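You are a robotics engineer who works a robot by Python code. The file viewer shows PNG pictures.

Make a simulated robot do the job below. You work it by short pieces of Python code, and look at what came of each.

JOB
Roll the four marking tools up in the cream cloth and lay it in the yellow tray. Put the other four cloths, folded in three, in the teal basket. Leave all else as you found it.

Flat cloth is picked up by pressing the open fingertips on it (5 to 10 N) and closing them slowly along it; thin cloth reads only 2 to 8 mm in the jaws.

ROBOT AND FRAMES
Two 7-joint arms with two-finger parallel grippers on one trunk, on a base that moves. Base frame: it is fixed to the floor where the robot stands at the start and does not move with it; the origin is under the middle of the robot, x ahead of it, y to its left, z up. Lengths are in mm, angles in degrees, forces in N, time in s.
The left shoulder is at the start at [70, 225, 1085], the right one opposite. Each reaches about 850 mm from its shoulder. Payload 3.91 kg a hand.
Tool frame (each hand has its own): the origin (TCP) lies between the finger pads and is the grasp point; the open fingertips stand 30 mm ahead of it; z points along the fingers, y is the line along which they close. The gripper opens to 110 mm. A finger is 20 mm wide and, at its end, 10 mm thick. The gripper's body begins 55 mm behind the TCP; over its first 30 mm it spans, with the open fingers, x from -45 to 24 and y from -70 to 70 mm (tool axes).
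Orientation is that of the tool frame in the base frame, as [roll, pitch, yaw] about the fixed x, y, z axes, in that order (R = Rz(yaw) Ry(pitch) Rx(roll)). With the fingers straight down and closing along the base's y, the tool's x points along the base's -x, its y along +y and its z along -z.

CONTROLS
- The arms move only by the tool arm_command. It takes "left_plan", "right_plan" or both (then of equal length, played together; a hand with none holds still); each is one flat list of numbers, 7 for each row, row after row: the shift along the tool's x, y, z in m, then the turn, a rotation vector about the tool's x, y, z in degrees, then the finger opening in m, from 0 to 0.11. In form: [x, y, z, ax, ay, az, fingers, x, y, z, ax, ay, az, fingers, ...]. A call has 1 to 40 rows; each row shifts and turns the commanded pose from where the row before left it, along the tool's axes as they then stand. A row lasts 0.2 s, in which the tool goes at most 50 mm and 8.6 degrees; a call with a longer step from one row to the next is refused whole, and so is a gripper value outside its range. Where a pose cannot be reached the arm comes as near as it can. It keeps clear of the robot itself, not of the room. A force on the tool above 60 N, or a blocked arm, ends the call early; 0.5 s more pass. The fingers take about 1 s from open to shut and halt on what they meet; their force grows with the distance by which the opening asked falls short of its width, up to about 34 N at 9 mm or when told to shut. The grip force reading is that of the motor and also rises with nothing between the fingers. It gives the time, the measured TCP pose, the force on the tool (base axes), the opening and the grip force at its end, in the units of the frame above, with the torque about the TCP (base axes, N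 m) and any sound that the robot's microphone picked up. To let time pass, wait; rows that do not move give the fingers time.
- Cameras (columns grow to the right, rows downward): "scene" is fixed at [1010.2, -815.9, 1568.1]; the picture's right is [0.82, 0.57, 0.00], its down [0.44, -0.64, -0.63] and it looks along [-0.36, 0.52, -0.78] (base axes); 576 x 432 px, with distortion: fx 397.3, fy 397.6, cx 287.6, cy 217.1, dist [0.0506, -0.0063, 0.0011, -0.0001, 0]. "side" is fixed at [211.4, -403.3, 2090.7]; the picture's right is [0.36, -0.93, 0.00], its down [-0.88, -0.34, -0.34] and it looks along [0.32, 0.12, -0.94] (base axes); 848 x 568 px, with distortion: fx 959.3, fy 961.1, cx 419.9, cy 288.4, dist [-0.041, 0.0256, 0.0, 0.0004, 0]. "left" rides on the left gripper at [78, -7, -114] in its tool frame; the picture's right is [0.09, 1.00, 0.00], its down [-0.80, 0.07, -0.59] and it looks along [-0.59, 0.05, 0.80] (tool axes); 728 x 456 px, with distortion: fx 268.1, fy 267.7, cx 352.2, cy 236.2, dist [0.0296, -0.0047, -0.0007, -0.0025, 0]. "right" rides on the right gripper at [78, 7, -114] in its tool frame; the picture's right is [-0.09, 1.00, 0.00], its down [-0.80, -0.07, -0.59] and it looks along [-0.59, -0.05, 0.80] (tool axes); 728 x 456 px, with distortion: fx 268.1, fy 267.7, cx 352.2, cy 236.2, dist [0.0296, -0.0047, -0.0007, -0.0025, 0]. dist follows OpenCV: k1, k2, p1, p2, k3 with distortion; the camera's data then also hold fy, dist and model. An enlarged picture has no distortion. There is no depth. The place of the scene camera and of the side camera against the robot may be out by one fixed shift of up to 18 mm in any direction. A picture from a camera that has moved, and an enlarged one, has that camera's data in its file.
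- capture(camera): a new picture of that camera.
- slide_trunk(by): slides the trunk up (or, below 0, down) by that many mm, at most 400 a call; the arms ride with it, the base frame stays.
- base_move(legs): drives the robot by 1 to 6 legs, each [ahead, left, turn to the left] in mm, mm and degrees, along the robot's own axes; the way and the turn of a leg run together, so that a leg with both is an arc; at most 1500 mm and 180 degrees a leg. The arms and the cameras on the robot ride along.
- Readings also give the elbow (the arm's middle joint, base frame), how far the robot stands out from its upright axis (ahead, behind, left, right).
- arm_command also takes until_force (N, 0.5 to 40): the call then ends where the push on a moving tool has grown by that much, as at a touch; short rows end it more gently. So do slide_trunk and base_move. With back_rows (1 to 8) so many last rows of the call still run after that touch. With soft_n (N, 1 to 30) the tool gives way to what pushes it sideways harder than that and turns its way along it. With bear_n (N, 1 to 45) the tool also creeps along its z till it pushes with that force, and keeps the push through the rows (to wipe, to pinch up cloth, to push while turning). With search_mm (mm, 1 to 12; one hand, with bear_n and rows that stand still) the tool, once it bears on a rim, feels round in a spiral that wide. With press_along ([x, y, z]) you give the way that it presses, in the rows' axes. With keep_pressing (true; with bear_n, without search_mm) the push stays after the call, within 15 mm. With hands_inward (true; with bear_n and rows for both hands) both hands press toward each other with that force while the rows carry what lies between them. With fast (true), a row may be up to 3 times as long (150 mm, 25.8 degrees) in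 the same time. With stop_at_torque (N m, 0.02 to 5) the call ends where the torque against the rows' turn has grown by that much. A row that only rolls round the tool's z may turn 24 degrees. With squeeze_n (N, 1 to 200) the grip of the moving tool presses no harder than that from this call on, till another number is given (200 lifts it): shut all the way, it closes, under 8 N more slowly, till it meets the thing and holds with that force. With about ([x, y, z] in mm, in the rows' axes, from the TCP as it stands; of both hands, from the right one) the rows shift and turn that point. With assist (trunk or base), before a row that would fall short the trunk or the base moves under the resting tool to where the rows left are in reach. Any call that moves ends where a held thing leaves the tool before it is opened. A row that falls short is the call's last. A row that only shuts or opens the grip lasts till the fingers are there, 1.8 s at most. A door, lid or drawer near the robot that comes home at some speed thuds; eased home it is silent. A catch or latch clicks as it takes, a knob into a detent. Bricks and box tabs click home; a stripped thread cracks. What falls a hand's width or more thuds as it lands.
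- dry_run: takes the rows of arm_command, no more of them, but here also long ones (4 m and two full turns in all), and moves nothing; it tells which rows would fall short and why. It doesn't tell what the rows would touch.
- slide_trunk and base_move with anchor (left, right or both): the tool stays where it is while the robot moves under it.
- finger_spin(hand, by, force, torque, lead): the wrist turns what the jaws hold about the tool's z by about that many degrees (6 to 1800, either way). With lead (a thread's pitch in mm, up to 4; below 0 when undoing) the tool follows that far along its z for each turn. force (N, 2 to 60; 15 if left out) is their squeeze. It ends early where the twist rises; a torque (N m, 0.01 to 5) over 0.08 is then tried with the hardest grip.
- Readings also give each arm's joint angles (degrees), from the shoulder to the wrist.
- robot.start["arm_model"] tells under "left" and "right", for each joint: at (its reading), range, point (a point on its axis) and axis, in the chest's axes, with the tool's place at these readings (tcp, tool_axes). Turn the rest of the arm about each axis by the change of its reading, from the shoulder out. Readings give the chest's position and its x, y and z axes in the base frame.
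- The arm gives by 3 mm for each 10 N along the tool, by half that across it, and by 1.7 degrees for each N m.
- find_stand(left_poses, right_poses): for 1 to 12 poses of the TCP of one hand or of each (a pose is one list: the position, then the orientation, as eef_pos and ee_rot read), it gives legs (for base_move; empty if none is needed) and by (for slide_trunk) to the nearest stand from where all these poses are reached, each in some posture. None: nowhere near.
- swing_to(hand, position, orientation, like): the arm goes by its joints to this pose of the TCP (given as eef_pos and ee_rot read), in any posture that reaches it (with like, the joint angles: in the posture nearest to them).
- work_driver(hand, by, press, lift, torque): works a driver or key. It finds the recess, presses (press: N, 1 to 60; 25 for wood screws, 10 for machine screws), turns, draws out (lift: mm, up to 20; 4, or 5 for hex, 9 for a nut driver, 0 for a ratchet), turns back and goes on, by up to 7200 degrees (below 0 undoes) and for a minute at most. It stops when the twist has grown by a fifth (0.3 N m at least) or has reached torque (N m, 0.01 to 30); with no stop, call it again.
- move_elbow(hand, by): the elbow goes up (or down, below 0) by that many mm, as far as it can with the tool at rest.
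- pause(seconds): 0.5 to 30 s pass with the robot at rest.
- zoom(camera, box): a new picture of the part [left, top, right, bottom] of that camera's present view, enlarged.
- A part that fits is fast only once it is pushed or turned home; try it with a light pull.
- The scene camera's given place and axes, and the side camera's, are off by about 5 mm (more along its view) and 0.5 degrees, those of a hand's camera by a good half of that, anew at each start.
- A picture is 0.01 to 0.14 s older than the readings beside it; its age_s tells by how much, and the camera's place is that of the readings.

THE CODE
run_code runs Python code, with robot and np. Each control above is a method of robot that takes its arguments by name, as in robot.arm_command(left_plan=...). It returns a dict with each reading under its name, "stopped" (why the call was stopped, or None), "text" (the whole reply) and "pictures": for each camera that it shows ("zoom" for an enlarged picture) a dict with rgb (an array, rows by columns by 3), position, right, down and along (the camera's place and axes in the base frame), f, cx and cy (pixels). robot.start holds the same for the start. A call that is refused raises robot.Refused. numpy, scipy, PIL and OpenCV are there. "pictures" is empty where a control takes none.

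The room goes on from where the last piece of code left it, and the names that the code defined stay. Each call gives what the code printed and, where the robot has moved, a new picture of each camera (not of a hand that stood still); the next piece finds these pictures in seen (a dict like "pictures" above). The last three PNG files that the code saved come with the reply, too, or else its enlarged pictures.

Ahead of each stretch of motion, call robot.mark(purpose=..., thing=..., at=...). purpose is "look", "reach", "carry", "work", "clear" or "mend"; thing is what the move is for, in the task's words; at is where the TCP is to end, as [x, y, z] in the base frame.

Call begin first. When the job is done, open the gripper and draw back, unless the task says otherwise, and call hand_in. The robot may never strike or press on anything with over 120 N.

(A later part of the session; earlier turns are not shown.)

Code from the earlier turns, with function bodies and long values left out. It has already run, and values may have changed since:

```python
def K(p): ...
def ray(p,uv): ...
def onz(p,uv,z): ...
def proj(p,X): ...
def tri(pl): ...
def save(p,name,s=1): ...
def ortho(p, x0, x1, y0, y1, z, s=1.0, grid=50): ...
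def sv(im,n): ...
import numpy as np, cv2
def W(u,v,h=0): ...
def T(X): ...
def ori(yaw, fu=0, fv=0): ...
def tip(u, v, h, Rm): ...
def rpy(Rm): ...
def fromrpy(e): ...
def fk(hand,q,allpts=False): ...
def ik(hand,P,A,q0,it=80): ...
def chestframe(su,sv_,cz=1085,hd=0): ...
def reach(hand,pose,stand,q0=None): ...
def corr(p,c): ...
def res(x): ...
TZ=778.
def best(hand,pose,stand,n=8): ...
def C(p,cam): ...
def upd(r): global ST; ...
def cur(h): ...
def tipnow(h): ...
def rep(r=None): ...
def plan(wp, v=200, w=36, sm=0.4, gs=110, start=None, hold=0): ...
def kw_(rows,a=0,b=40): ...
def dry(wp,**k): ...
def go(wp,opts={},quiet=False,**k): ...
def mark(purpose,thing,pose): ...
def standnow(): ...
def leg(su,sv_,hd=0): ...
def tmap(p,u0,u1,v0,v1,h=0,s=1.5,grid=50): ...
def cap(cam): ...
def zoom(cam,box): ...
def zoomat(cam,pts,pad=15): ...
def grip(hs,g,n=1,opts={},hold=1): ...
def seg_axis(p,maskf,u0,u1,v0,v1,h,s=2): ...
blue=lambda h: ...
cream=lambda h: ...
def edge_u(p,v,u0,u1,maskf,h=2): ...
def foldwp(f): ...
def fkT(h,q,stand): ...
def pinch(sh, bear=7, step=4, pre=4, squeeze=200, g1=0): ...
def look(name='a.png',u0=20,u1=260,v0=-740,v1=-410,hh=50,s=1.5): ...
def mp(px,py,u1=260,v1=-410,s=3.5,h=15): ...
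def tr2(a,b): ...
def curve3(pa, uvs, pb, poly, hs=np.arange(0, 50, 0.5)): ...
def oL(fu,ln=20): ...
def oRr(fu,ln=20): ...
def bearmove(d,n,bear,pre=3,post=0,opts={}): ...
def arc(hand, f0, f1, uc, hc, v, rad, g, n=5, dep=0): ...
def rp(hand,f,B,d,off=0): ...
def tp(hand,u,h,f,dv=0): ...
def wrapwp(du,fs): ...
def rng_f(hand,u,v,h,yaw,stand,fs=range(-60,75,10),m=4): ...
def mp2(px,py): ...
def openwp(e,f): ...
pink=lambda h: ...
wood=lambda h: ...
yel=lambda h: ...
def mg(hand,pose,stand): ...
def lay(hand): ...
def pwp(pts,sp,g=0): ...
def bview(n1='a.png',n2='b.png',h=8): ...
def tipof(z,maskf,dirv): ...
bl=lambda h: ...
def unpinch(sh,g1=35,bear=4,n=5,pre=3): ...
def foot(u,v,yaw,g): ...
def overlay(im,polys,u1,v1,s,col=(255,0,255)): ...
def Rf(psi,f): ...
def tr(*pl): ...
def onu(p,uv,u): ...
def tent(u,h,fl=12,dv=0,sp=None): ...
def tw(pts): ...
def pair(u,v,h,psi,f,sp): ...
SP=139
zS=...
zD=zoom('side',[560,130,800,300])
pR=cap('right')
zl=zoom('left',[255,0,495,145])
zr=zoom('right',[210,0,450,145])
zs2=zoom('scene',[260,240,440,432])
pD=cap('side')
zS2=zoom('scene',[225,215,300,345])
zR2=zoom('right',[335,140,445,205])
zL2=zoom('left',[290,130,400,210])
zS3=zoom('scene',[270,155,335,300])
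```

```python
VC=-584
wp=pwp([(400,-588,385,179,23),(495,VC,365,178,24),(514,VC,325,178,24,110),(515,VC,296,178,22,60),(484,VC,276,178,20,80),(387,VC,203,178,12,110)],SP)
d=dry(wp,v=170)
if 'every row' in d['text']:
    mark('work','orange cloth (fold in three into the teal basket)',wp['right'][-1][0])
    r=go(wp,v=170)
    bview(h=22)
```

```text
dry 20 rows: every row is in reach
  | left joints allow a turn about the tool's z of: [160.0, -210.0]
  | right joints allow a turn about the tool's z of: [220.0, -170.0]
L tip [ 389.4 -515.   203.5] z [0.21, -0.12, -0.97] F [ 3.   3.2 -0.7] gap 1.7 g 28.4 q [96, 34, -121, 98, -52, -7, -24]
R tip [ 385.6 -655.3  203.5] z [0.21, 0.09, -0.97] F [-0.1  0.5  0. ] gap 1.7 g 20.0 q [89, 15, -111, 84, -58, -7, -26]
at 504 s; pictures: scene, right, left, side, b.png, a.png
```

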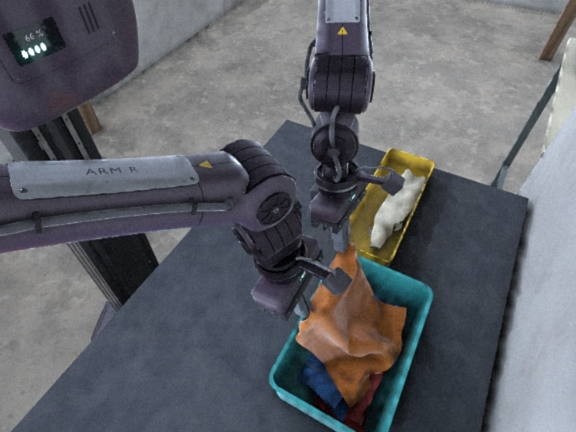

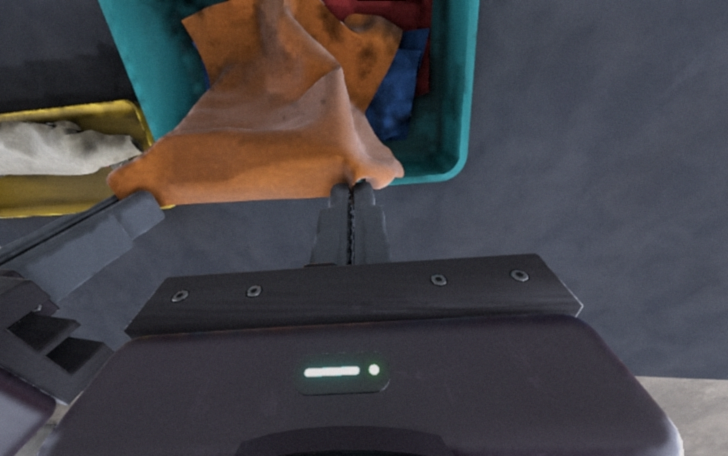

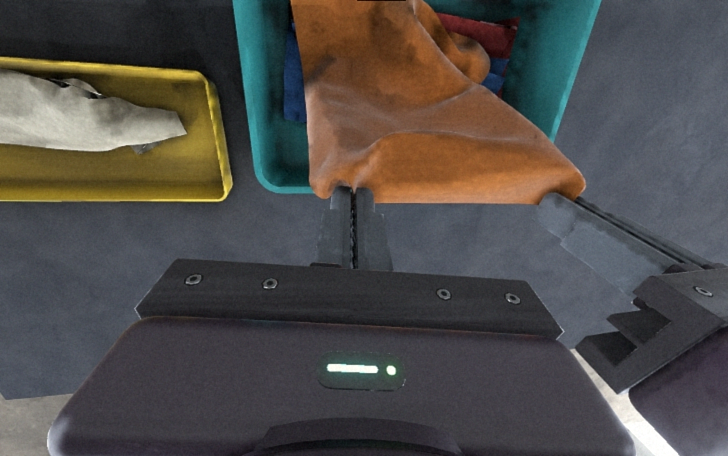

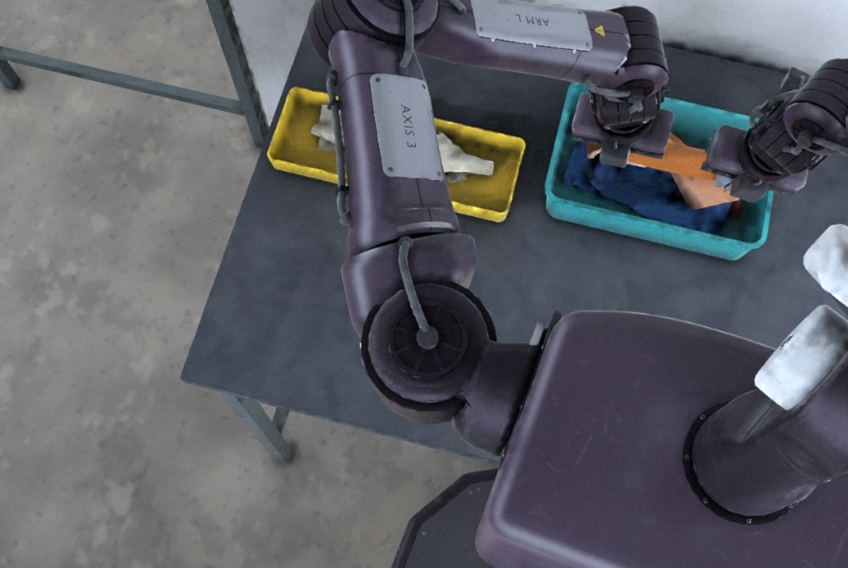

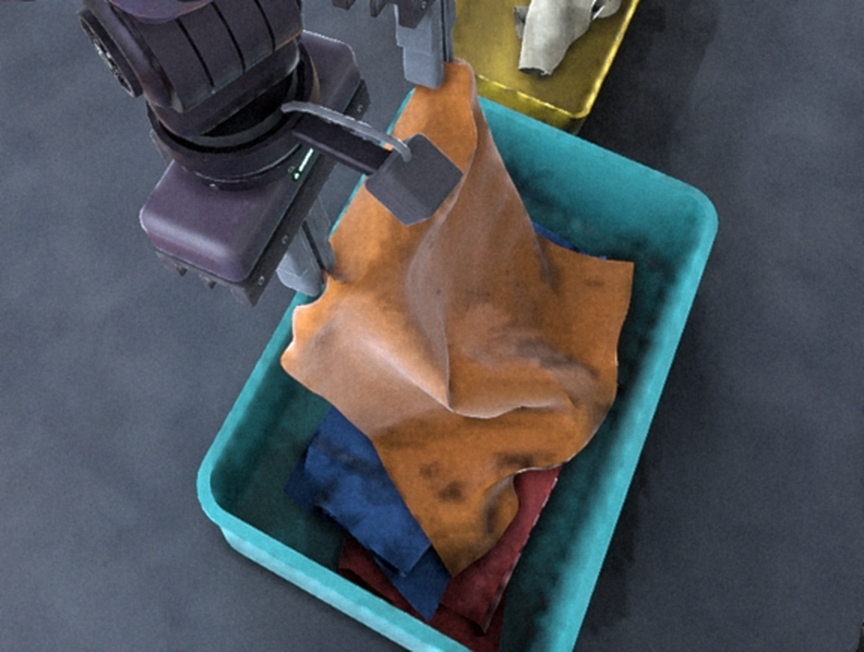

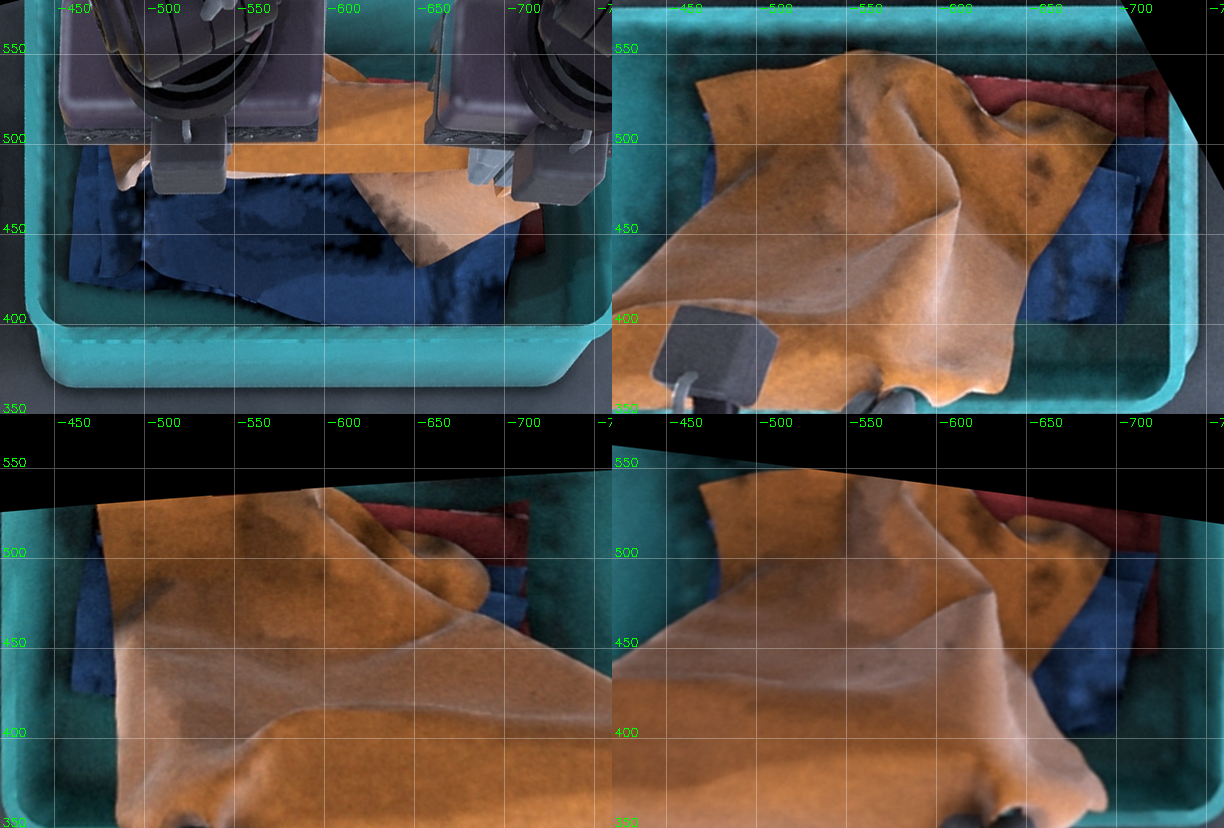

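```python
pL=cap('left');pR=cap('right');zs=zoom('scene',[290,240,420,415]);save(zs,'a.png',2)
print('apex',tr((pL,[478,87]),(pR,[341,67])))
print('O4',T(onz(pR,[[403,30]],TZ+24)),'O3',T(onz(pR,[[182,20]],TZ+24)))
pD=cap('side');print('right edge low',tr((pD,[691,208]),(pR,[365,113])))
save(zoom('right',[160,0,440,200]),'b.png',1.4)
```

```text
apex (array([ 464.9, -642.1,   96.6]), [5.5, 5.5])
O4 [[ 503.9 -697.7   24. ]] O3 [[ 539.5 -471.2   24. ]]
right edge low (array([ 434.8, -653.2,   18. ]), [0.5, 0.5])
at 504 s; pictures: a.png, b.png
```

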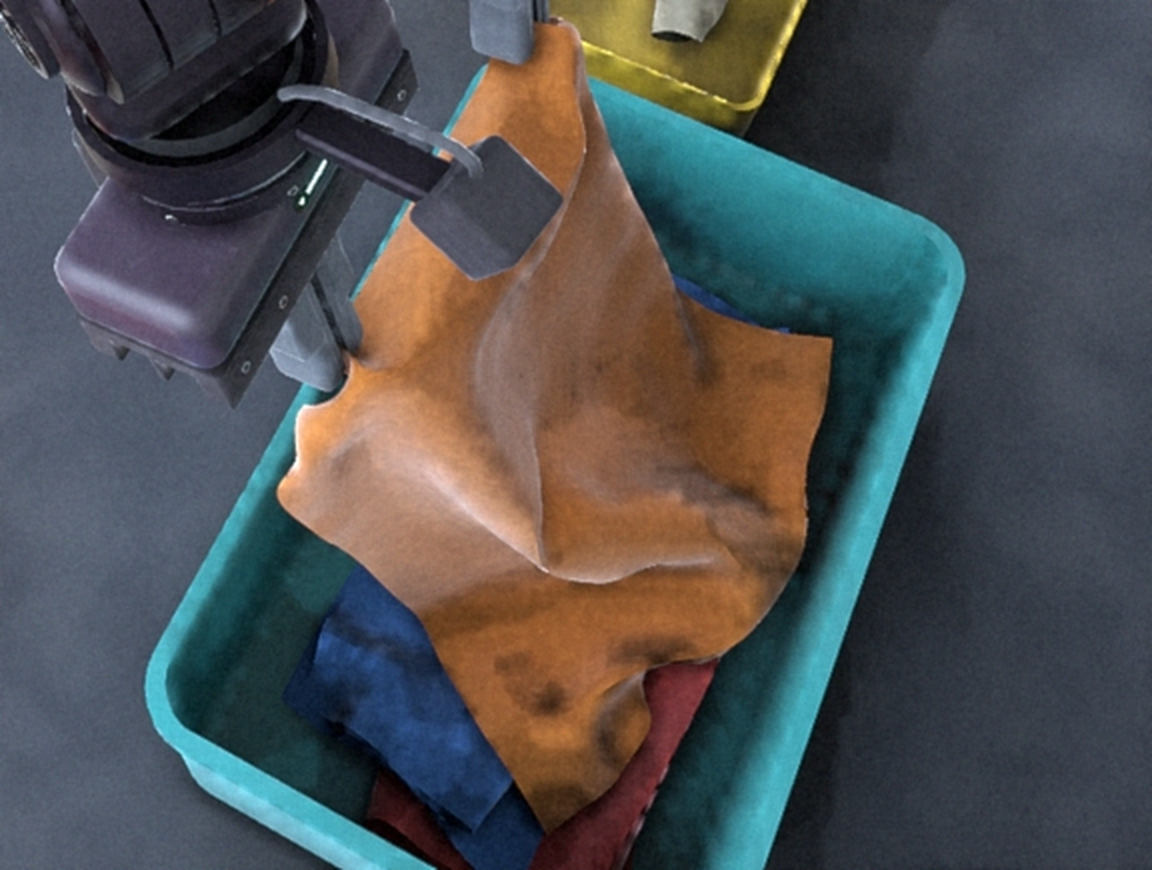

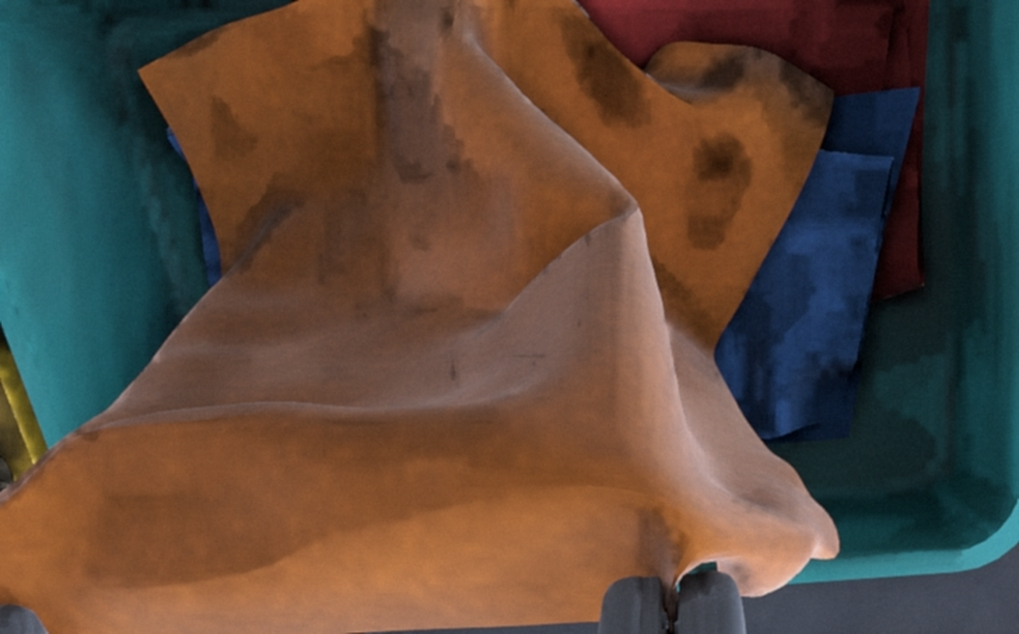

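```python
wp=pwp([(350,VC-3,212,178,8),(322,VC-5,205,178,5)],SP)
d=dry(wp,v=80)
if 'every row' in d['text']:
    mark('mend','orange cloth (draw the ridge out)',wp['right'][-1][0])
    r=go(wp,v=80)
    zs=zoom('scene',[270,240,420,415]);save(zs,'a.png',2)
    sv(np.hstack([tmap(zs,380,580,-740,-440,24,2,50),tmap(cap('right'),380,580,-740,-440,24,2,50)]),'b.png')
```

```text
dry 7 rows: every row is in reach
  | left joints allow a turn about the tool's z of: [160.0, -200.0]
  | right joints allow a turn about the tool's z of: [200.0, -170.0]
L tip [ 324.  -519.5  204.8] z [0.08, -0.1, -0.99] F [ 2.3  3.  -1.4] gap 1.7 g 28.2 q [96, 35, -119, 105, -57, -4, -18]
R tip [ 319.5 -658.7  204.2] z [0.09, 0.1, -0.99] F [0.9 0.5 0.6] gap 1.7 g 20.7 q [89, 20, -109, 94, -63, -5, -21]
at 506 s; pictures: scene, right, left, side, a.png, b.png
```

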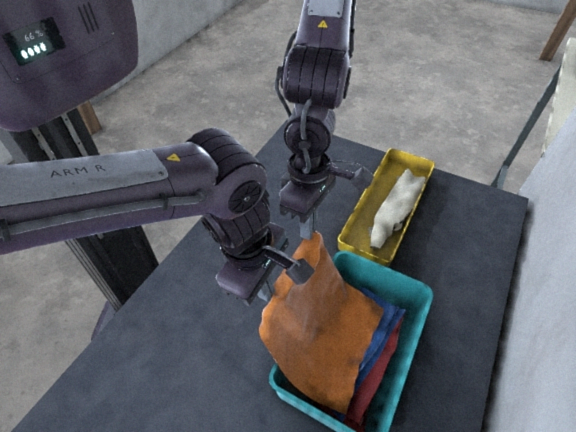

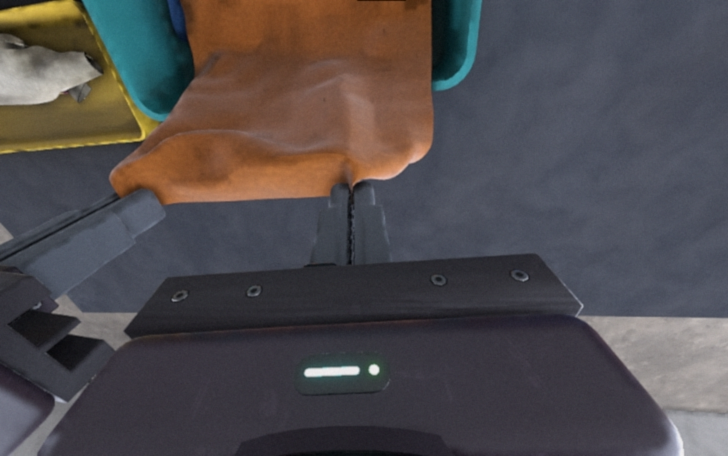

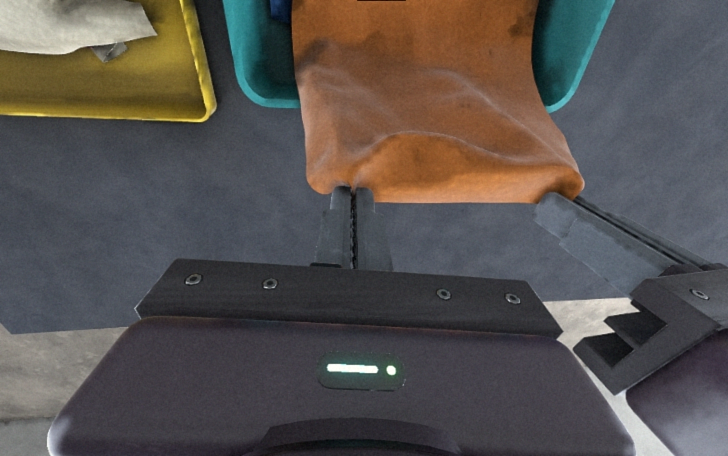

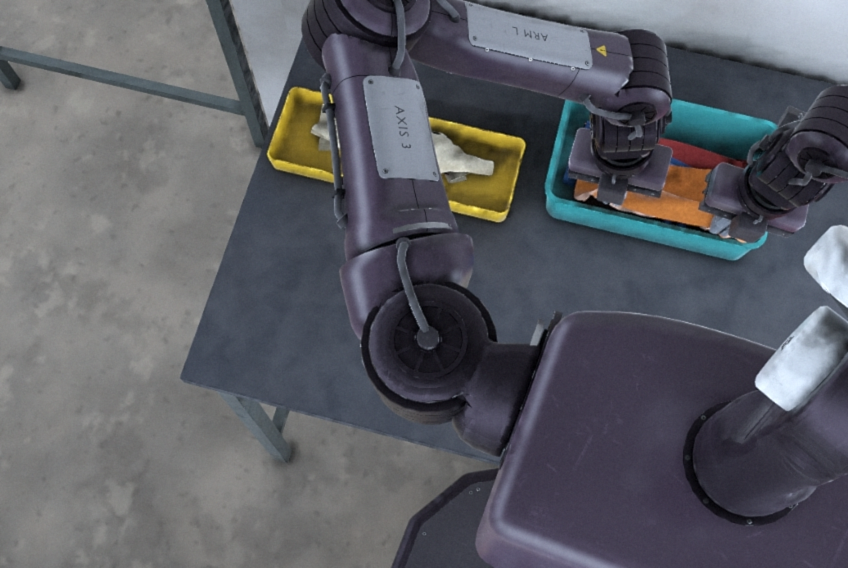

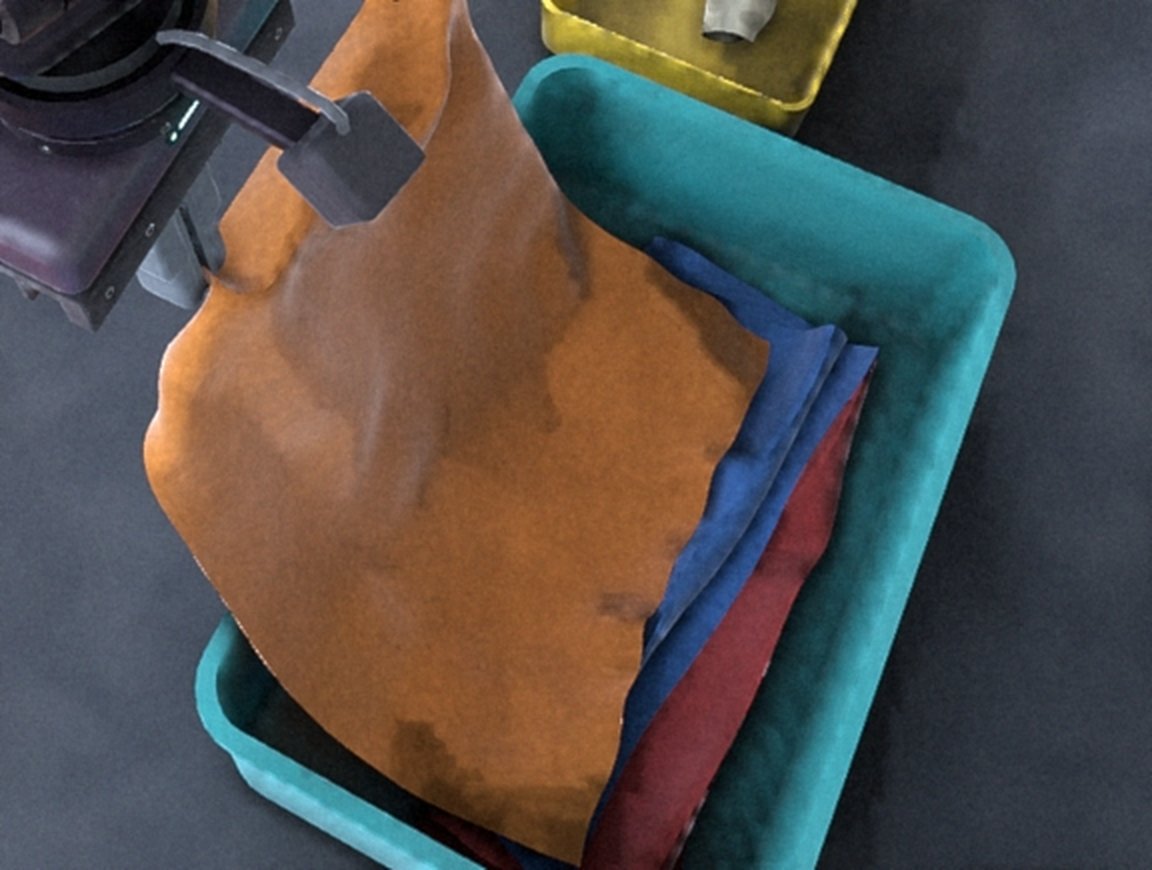

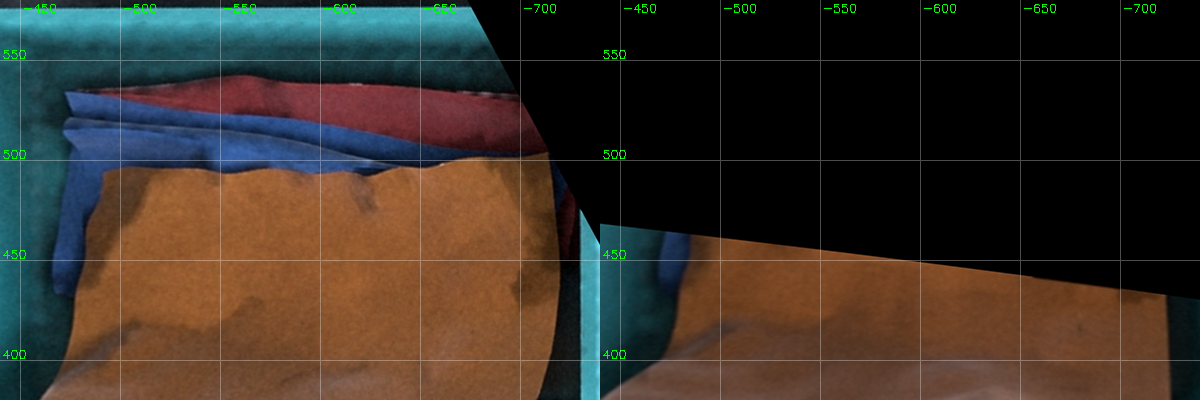

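```python
def sim2(path,L=290,Lg=18,x_edge=497,hs=24,mu=0.7,ds=5,speed=110,snap=False):
    n=int(L/ds)+1;ds=L/(n-1);dt=0.0007;g=9810;EI=g*Lg**3
    p0=np.array(path[0][:2],float)
    # initial: laid part then straight up to the hand
    best=None
    for a in np.arange(0,L,1.):
        e=abs(a+np.hypot(p0[0]-(x_edge-a),p0[1]-hs)-L*0.985)
        if best is None or e<best[0]:best=(e,a)
    a=best[1];s=np.arange(n)*ds;k=np.array([x_edge-a,hs]);X=np.where(s[:,None]<a,np.c_[x_edge-s,np.full(n,hs)],k+(p0-k)*((s-a)/(L-a))[:,None]);V=np.zeros_like(X)
    P=np.array(path,float);seg=np.linalg.norm(np.diff(P[:,:2],axis=0),axis=1);cs=np.r_[0,np.cumsum(seg)]
    Tt=0.5+cs[-1]/speed+0.3;I,J=np.triu_indices(n,4);out=[];w=np.ones(n);w[-1]=0;nxt=0
    for it in range(int(Tt/dt)):
        t=it*dt;sp=np.clip((t-0.5)*speed,0,cs[-1]);hp=np.array([np.interp(sp,cs,P[:,0]),np.interp(sp,cs,P[:,1])]);f=np.radians(np.interp(sp,cs,P[:,2])-25)
        Xe=np.vstack([X,X[-1]-ds*np.array([np.cos(f),np.sin(f)])])
        D2=Xe[2:]-2*Xe[1:-1]+Xe[:-2];F=np.zeros_like(Xe);F[2:]-=D2;F[1:-1]+=2*D2;F[:-2]-=D2
        A=F[:-1]*EI/ds**4;A[:,1]-=g;V=(V+A*dt)*(1-8*dt);Y=X+V*dt;Y[-1]=hp
        for _ in range(4):
            for o in(0,1):
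                i=np.arange(o,n-1,2);d=Y[i+1]-Y[i];l=np.linalg.norm(d,axis=1,keepdims=True);c=d*(1-ds/l)/(w[i]+w[i+1])[:,None];Y[i]+=c*w[i,None];Y[i+1]-=c*w[i+1,None]
        if it%20==0:
            m=np.linalg.norm(Y[I]-Y[J],axis=1)<9;Ic,Jc=I[m],J[m]
        if len(Ic):
            d=Y[Jc]-Y[Ic];l=np.linalg.norm(d,axis=1);m=l<4.6
            if m.any():
                nn=d[m]/l[m,None];pe=(4.6-l[m])[:,None];rel=(Y[Jc[m]]-X[Jc[m]])-(Y[Ic[m]]-X[Ic[m]]);rt=rel-nn*(rel*nn).sum(1,keepdims=True);lr=np.linalg.norm(rt,axis=1,keepdims=True)+1e-12
                c=0.5*(nn*pe-rt*np.minimum(1,0.3*pe/lr))*0.7;np.add.at(Y,Jc[m],c);np.add.at(Y,Ic[m],-c)
        pe=hs-Y[:,1];m=pe>0;dx=Y[m,0]-X[m,0];Y[m,0]-=np.sign(dx)*np.minimum(abs(dx),mu*pe[m]);Y[m,1]=hs;Y[-1]=hp
        V=(Y-X)/dt;X=Y
        if t>0.45 and nxt<len(cs) and sp>=cs[nxt]-1e-6:out.append(X.copy());nxt+=1
    out.append(X.copy());return out
def draw(outs,name):
    ims=[]
    for out in outs:
        im=np.full((440,480,3),255,np.uint8)
        for x in range(350,551,50):cv2.line(im,((x-310)*2,0),((x-310)*2,440),(220,220,220),1);cv2.putText(im,str(x),((x-310)*2,12),0,0.4,(0,0,0))
        for k,X in enumerate(out):cv2.polylines(im,[np.c_[(X[:,0]-310)*2,440-X[:,1]*2].astype(np.int32)],False,(200,60,0) if k==len(out)-1 else (140,140,255),2 if k==len(out)-1 else 1)
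        ims.append(im)
    sv(np.hstack(ims),name)
import time
pathA=[(322,205,5),(365,188,10),(400,176,12),(440,150,14),(470,105,15),(474,86,12),(455,70,8),(430,55,4),(410,42,2)]
t0=time.time();outs=[sim2(pathA,Lg=g_) for g_ in(11,16,21)];print(time.time()-t0);draw(outs,'a.png')
for o in outs:X=o[-1];print(X[0].round(),X[10:30,0].min().round(),X[30:,0].max().round(),X[:,1].max().round(),np.linalg.norm(np.diff(X,axis=0),axis=1).sum().round())
```

```text
4.714900732040405
[489.  24.] 370.0 470.0 42.0 290.0
[490.  24.] 373.0 468.0 42.0 290.0
[491.  24.] 376.0 469.0 47.0 290.0
at 506 s; pictures: a.png
```

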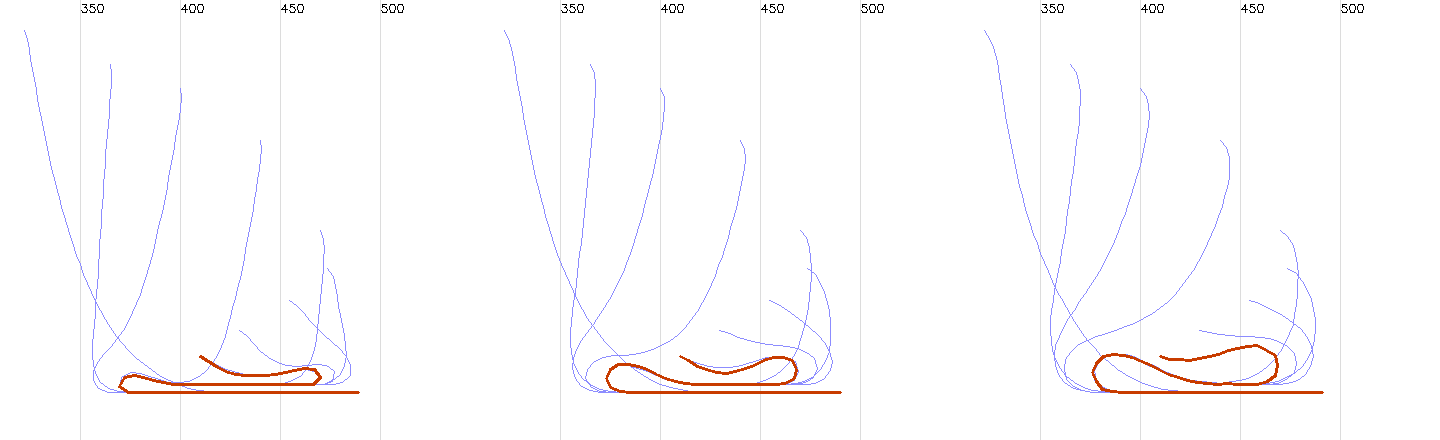

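```python
def ev(path,L=296,gs=(12,17,21),**k):
    outs=[sim2(path,L=L,Lg=g_,**k) for g_ in gs]
    for o in outs:X=o[-1];print('edge',X[0,0].round(),'near fold',X[8:30,0].min().round(),'far fold',X[30:,0].max().round(),'top',X[:,1].max().round())
    return outs
pathB=[(322,205,5),(370,216,10),(420,208,14),(470,175,16),(502,125,16),(503,98,12),(478,76,8),(440,58,4),(410,46,2)]
o1=ev(pathB);draw(o1,'a.png')
pathC=[(322,205,5),(370,212,10),(420,203,14),(465,170,16),(497,120,16),(498,95,12),(475,76,8),(440,58,4),(408,46,2)]
o2=ev(pathC);draw(o2,'b.png')
```

```text
edge 495.0 near fold 396.0 far fold 493.0 top 46.0
edge 495.0 near fold 398.0 far fold 493.0 top 46.0
edge 495.0 near fold 399.0 far fold 492.0 top 46.0
edge 495.0 near fold 391.0 far fold 488.0 top 46.0
edge 495.0 near fold 393.0 far fold 486.0 top 46.0
edge 495.0 near fold 394.0 far fold 486.0 top 47.0
at 506 s; pictures: a.png, b.png
```

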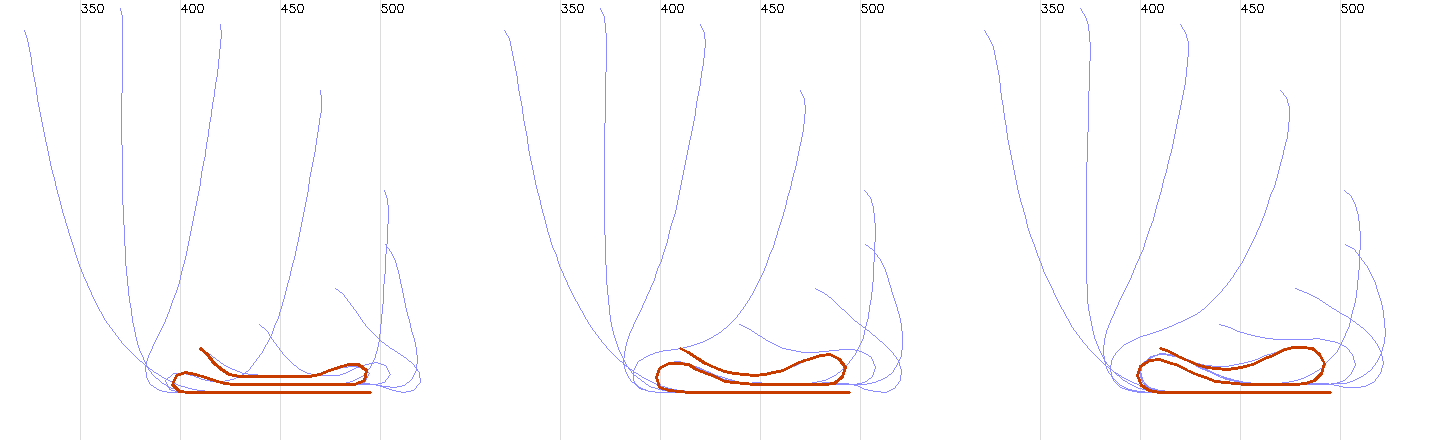

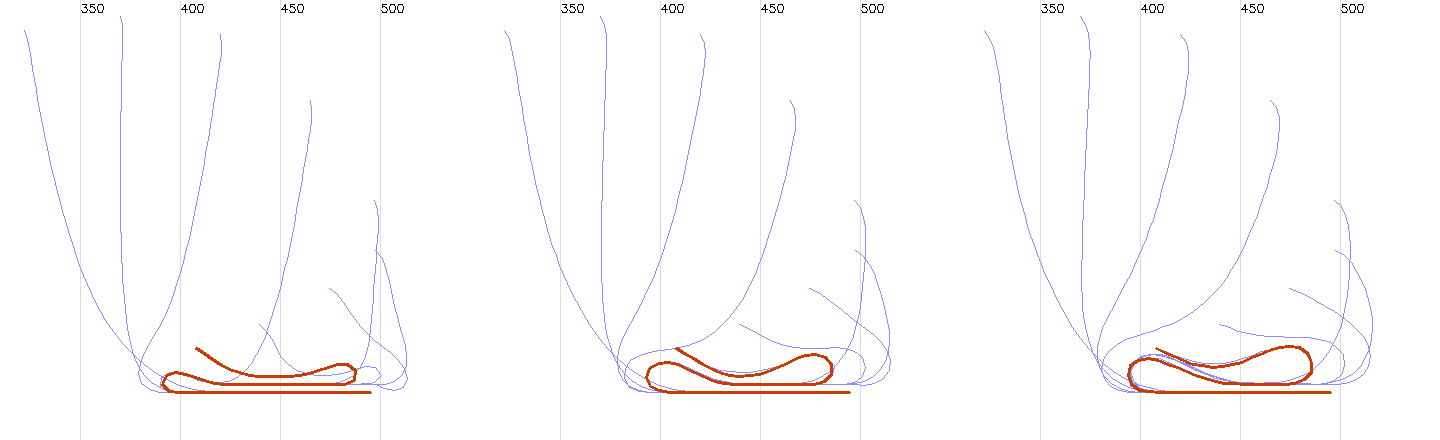

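```python
VC=-591
wp=pwp([(370,VC,218,180,10),(420,VC,211,181,14),(470,VC,178,181,16),(503,VC,127,181,16)],SP)
d=dry(wp,v=120)
if 'every row' in d['text']:
    mark('work','orange cloth (fold in three into the teal basket)',wp['right'][-1][0])
    r=go(wp,v=120)
    bview(h=32)
```

```text
dry 12 rows: every row is in reach
  | left joints allow a turn about the tool's z of: [150.0, -360.0]
  | right joints allow a turn about the tool's z of: [330.0, -150.0]
L tip [ 501.8 -521.1  127.2] z [0.28, -0.1, -0.96] F [2.9 3.5 0.5] gap 1.7 g 28.4 q [84, 19, -122, 63, -42, -1, -34]
R tip [ 503.8 -660.9  126.4] z [0.27, 0.11, -0.96] F [0.4 0.4 0.4] gap 1.7 g 20.3 q [78, -3, -118, 38, -46, 7, -48]
at 510 s; pictures: scene, right, left, side, b.png, a.png
```

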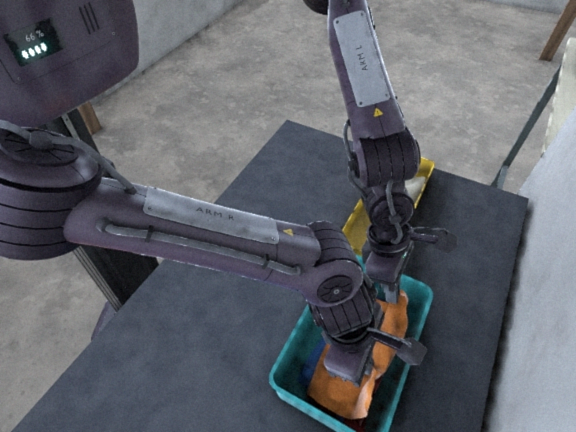

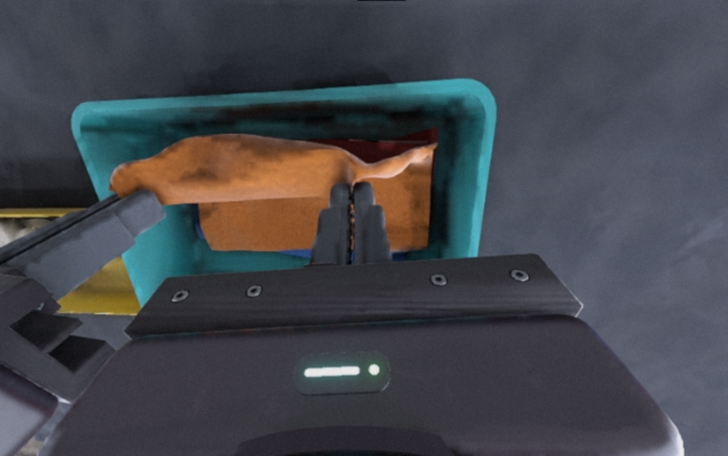

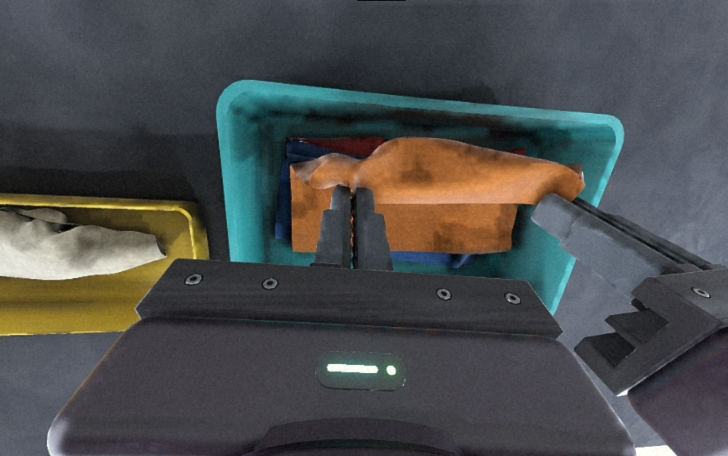

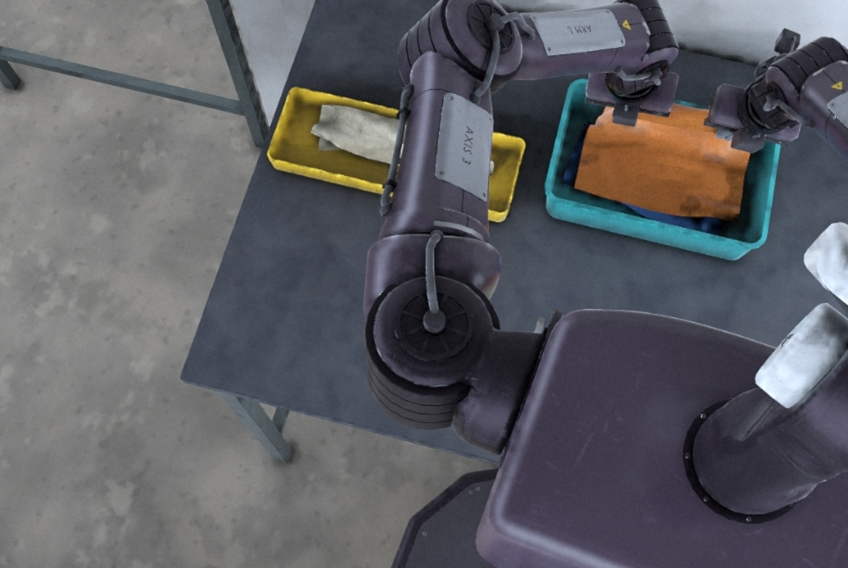

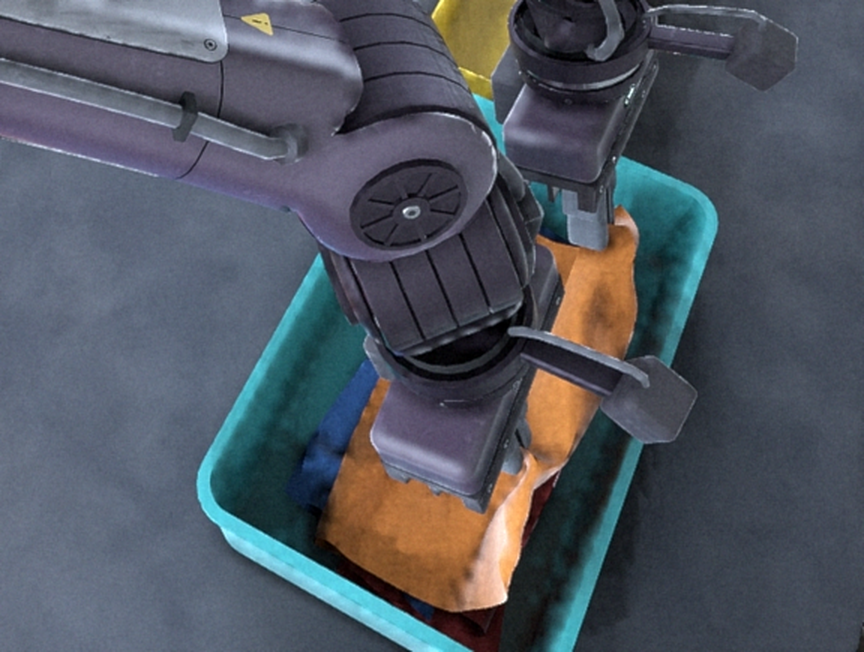

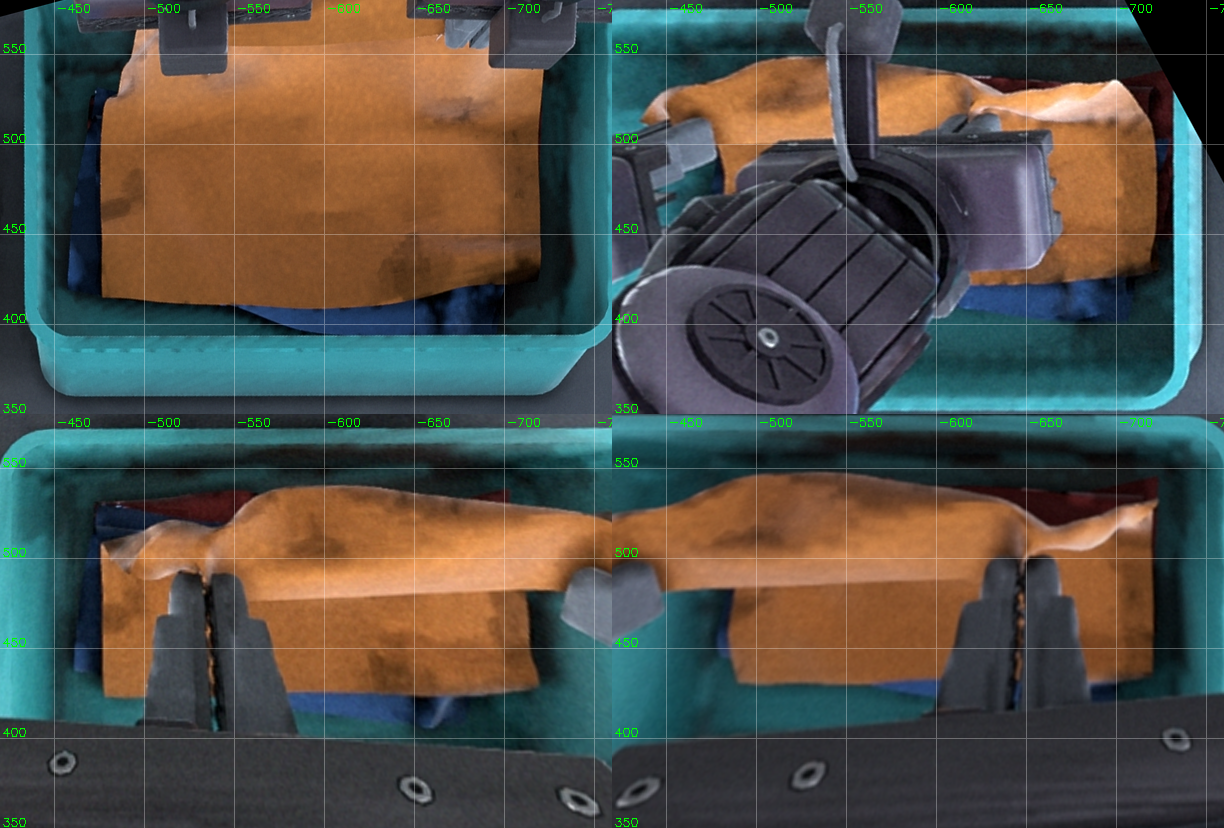

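```python
wp=pwp([(503,VC,102,181,12),(482,VC,80,181,8),(450,VC,62,181,4),(421,VC,46,181,2)],SP)
d=dry(wp,v=100)
if 'every row' in d['text']:
    r=go(wp,v=100)
    bview(h=36)
```

```text
dry 9 rows: every row is in reach
  | left joints allow a turn about the tool's z of: [150.0, -350.0]
  | right joints allow a turn about the tool's z of: [230.0, -140.0]
L tip [ 420.4 -521.4   45.7] z [0.04, -0.1, -0.99] F [ 1.8  2.6 -0.7] gap 1.7 g 28.3 q [74, 15, -122, 55, -45, 8, -35]
R tip [ 422.8 -659.4   46.3] z [0.04, 0.11, -0.99] F [ 1.   0.8 -0.6] gap 1.7 g 20.3 q [69, -9, -127, 29, -48, 19, -46]
at 513 s; pictures: scene, right, left, side, b.png, a.png
```

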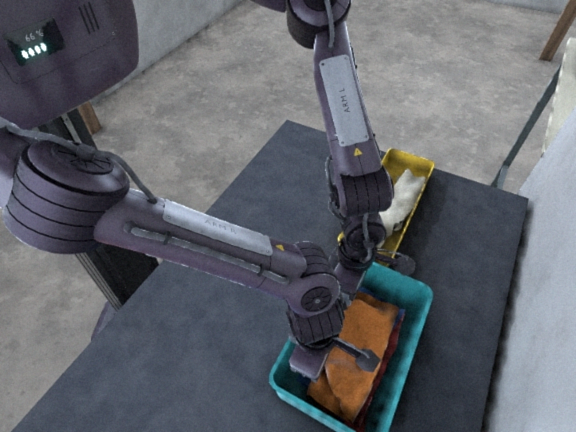

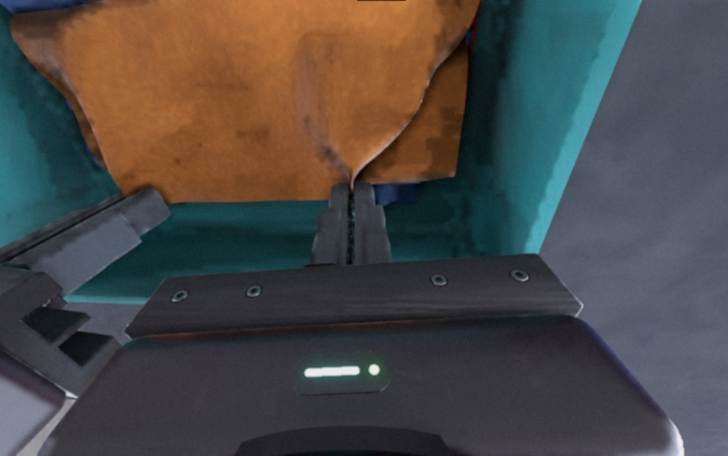

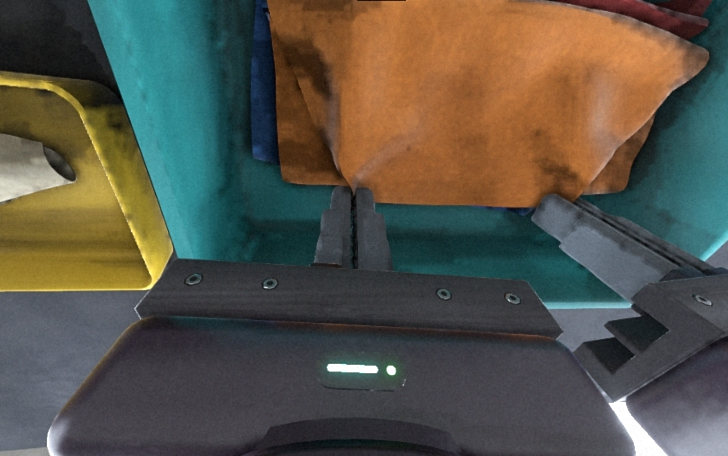

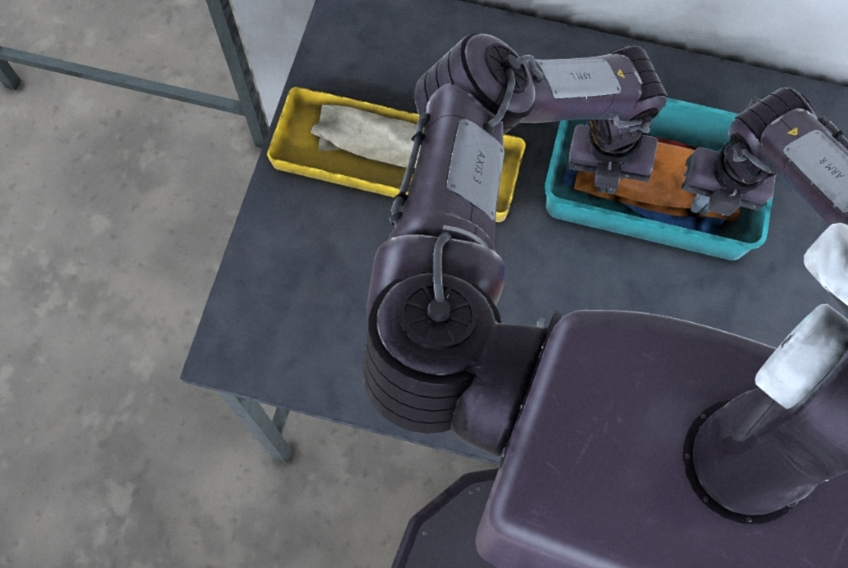

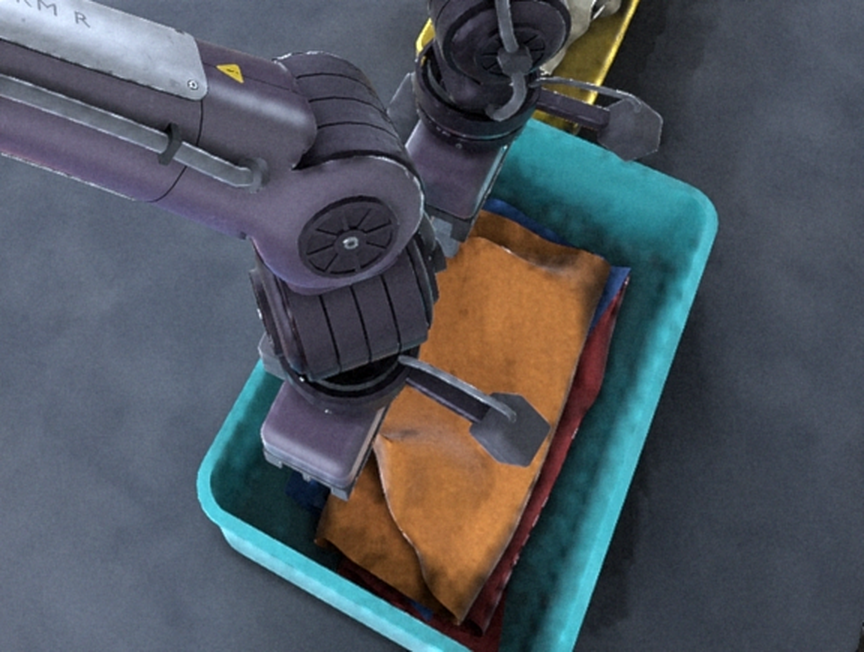

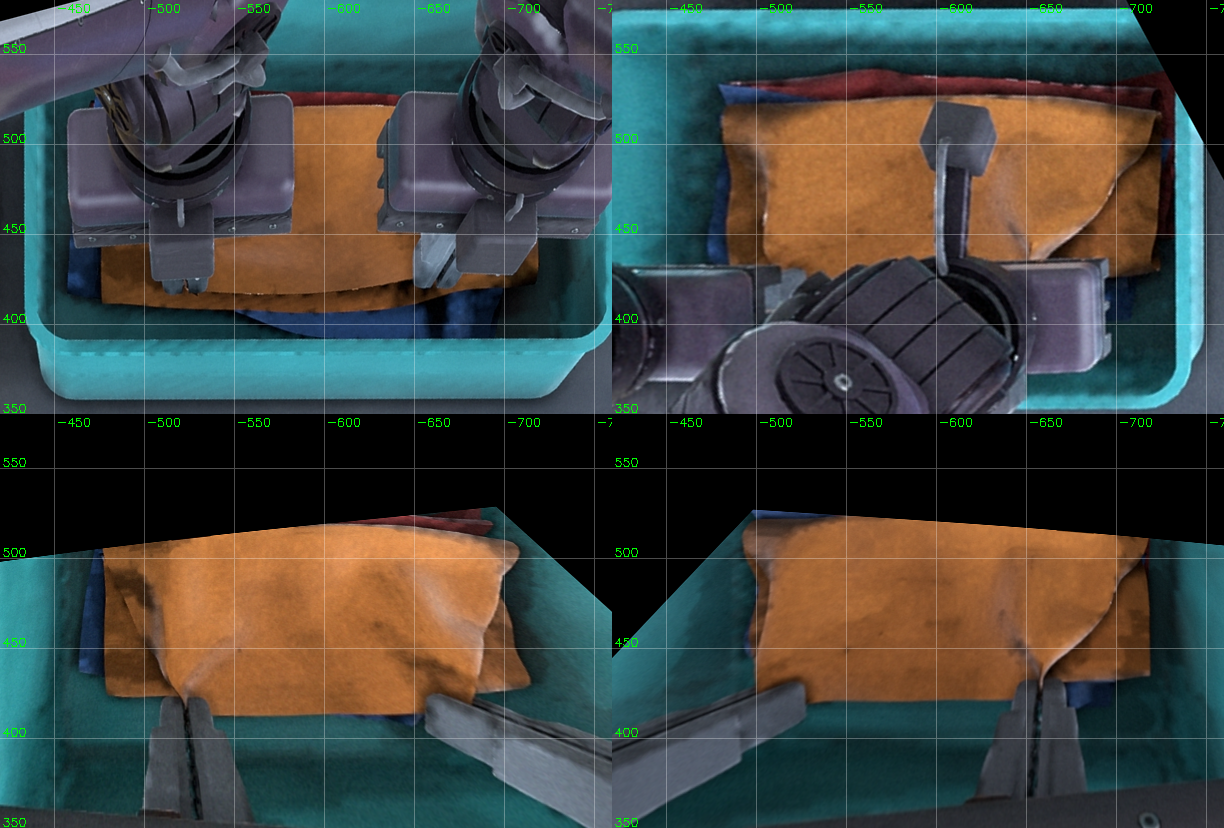

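```python
print(standnow())
for cz in(1385,1340,1290):
    st=(-144,-591,cz,-6)
    print(cz,[(mg('left',a,st),mg('right',b,st)) for a,b in[pair(440,VC,88,181,f,SP) for f in(-15,-25,-35)]])
save(zoom('right',[310,10,500,215]),'a.png',1.5);save(zoom('left',[240,0,430,215]),'b.png',1.5);save(zoom('side',[565,150,760,240]),'c.png',1.3)
```

```text
(array([-144.2, -590.9]), -5.949999999999999, 1384.8)
1385 [(-11, -81), (-98, -98), (-98, -98)]
1340 [(7, -40), (-59, -98), (-98, -98)]
1290 [(12, -35), (-29, -98), (-98, -98)]
at 513 s; pictures: a.png, b.png, c.png
```

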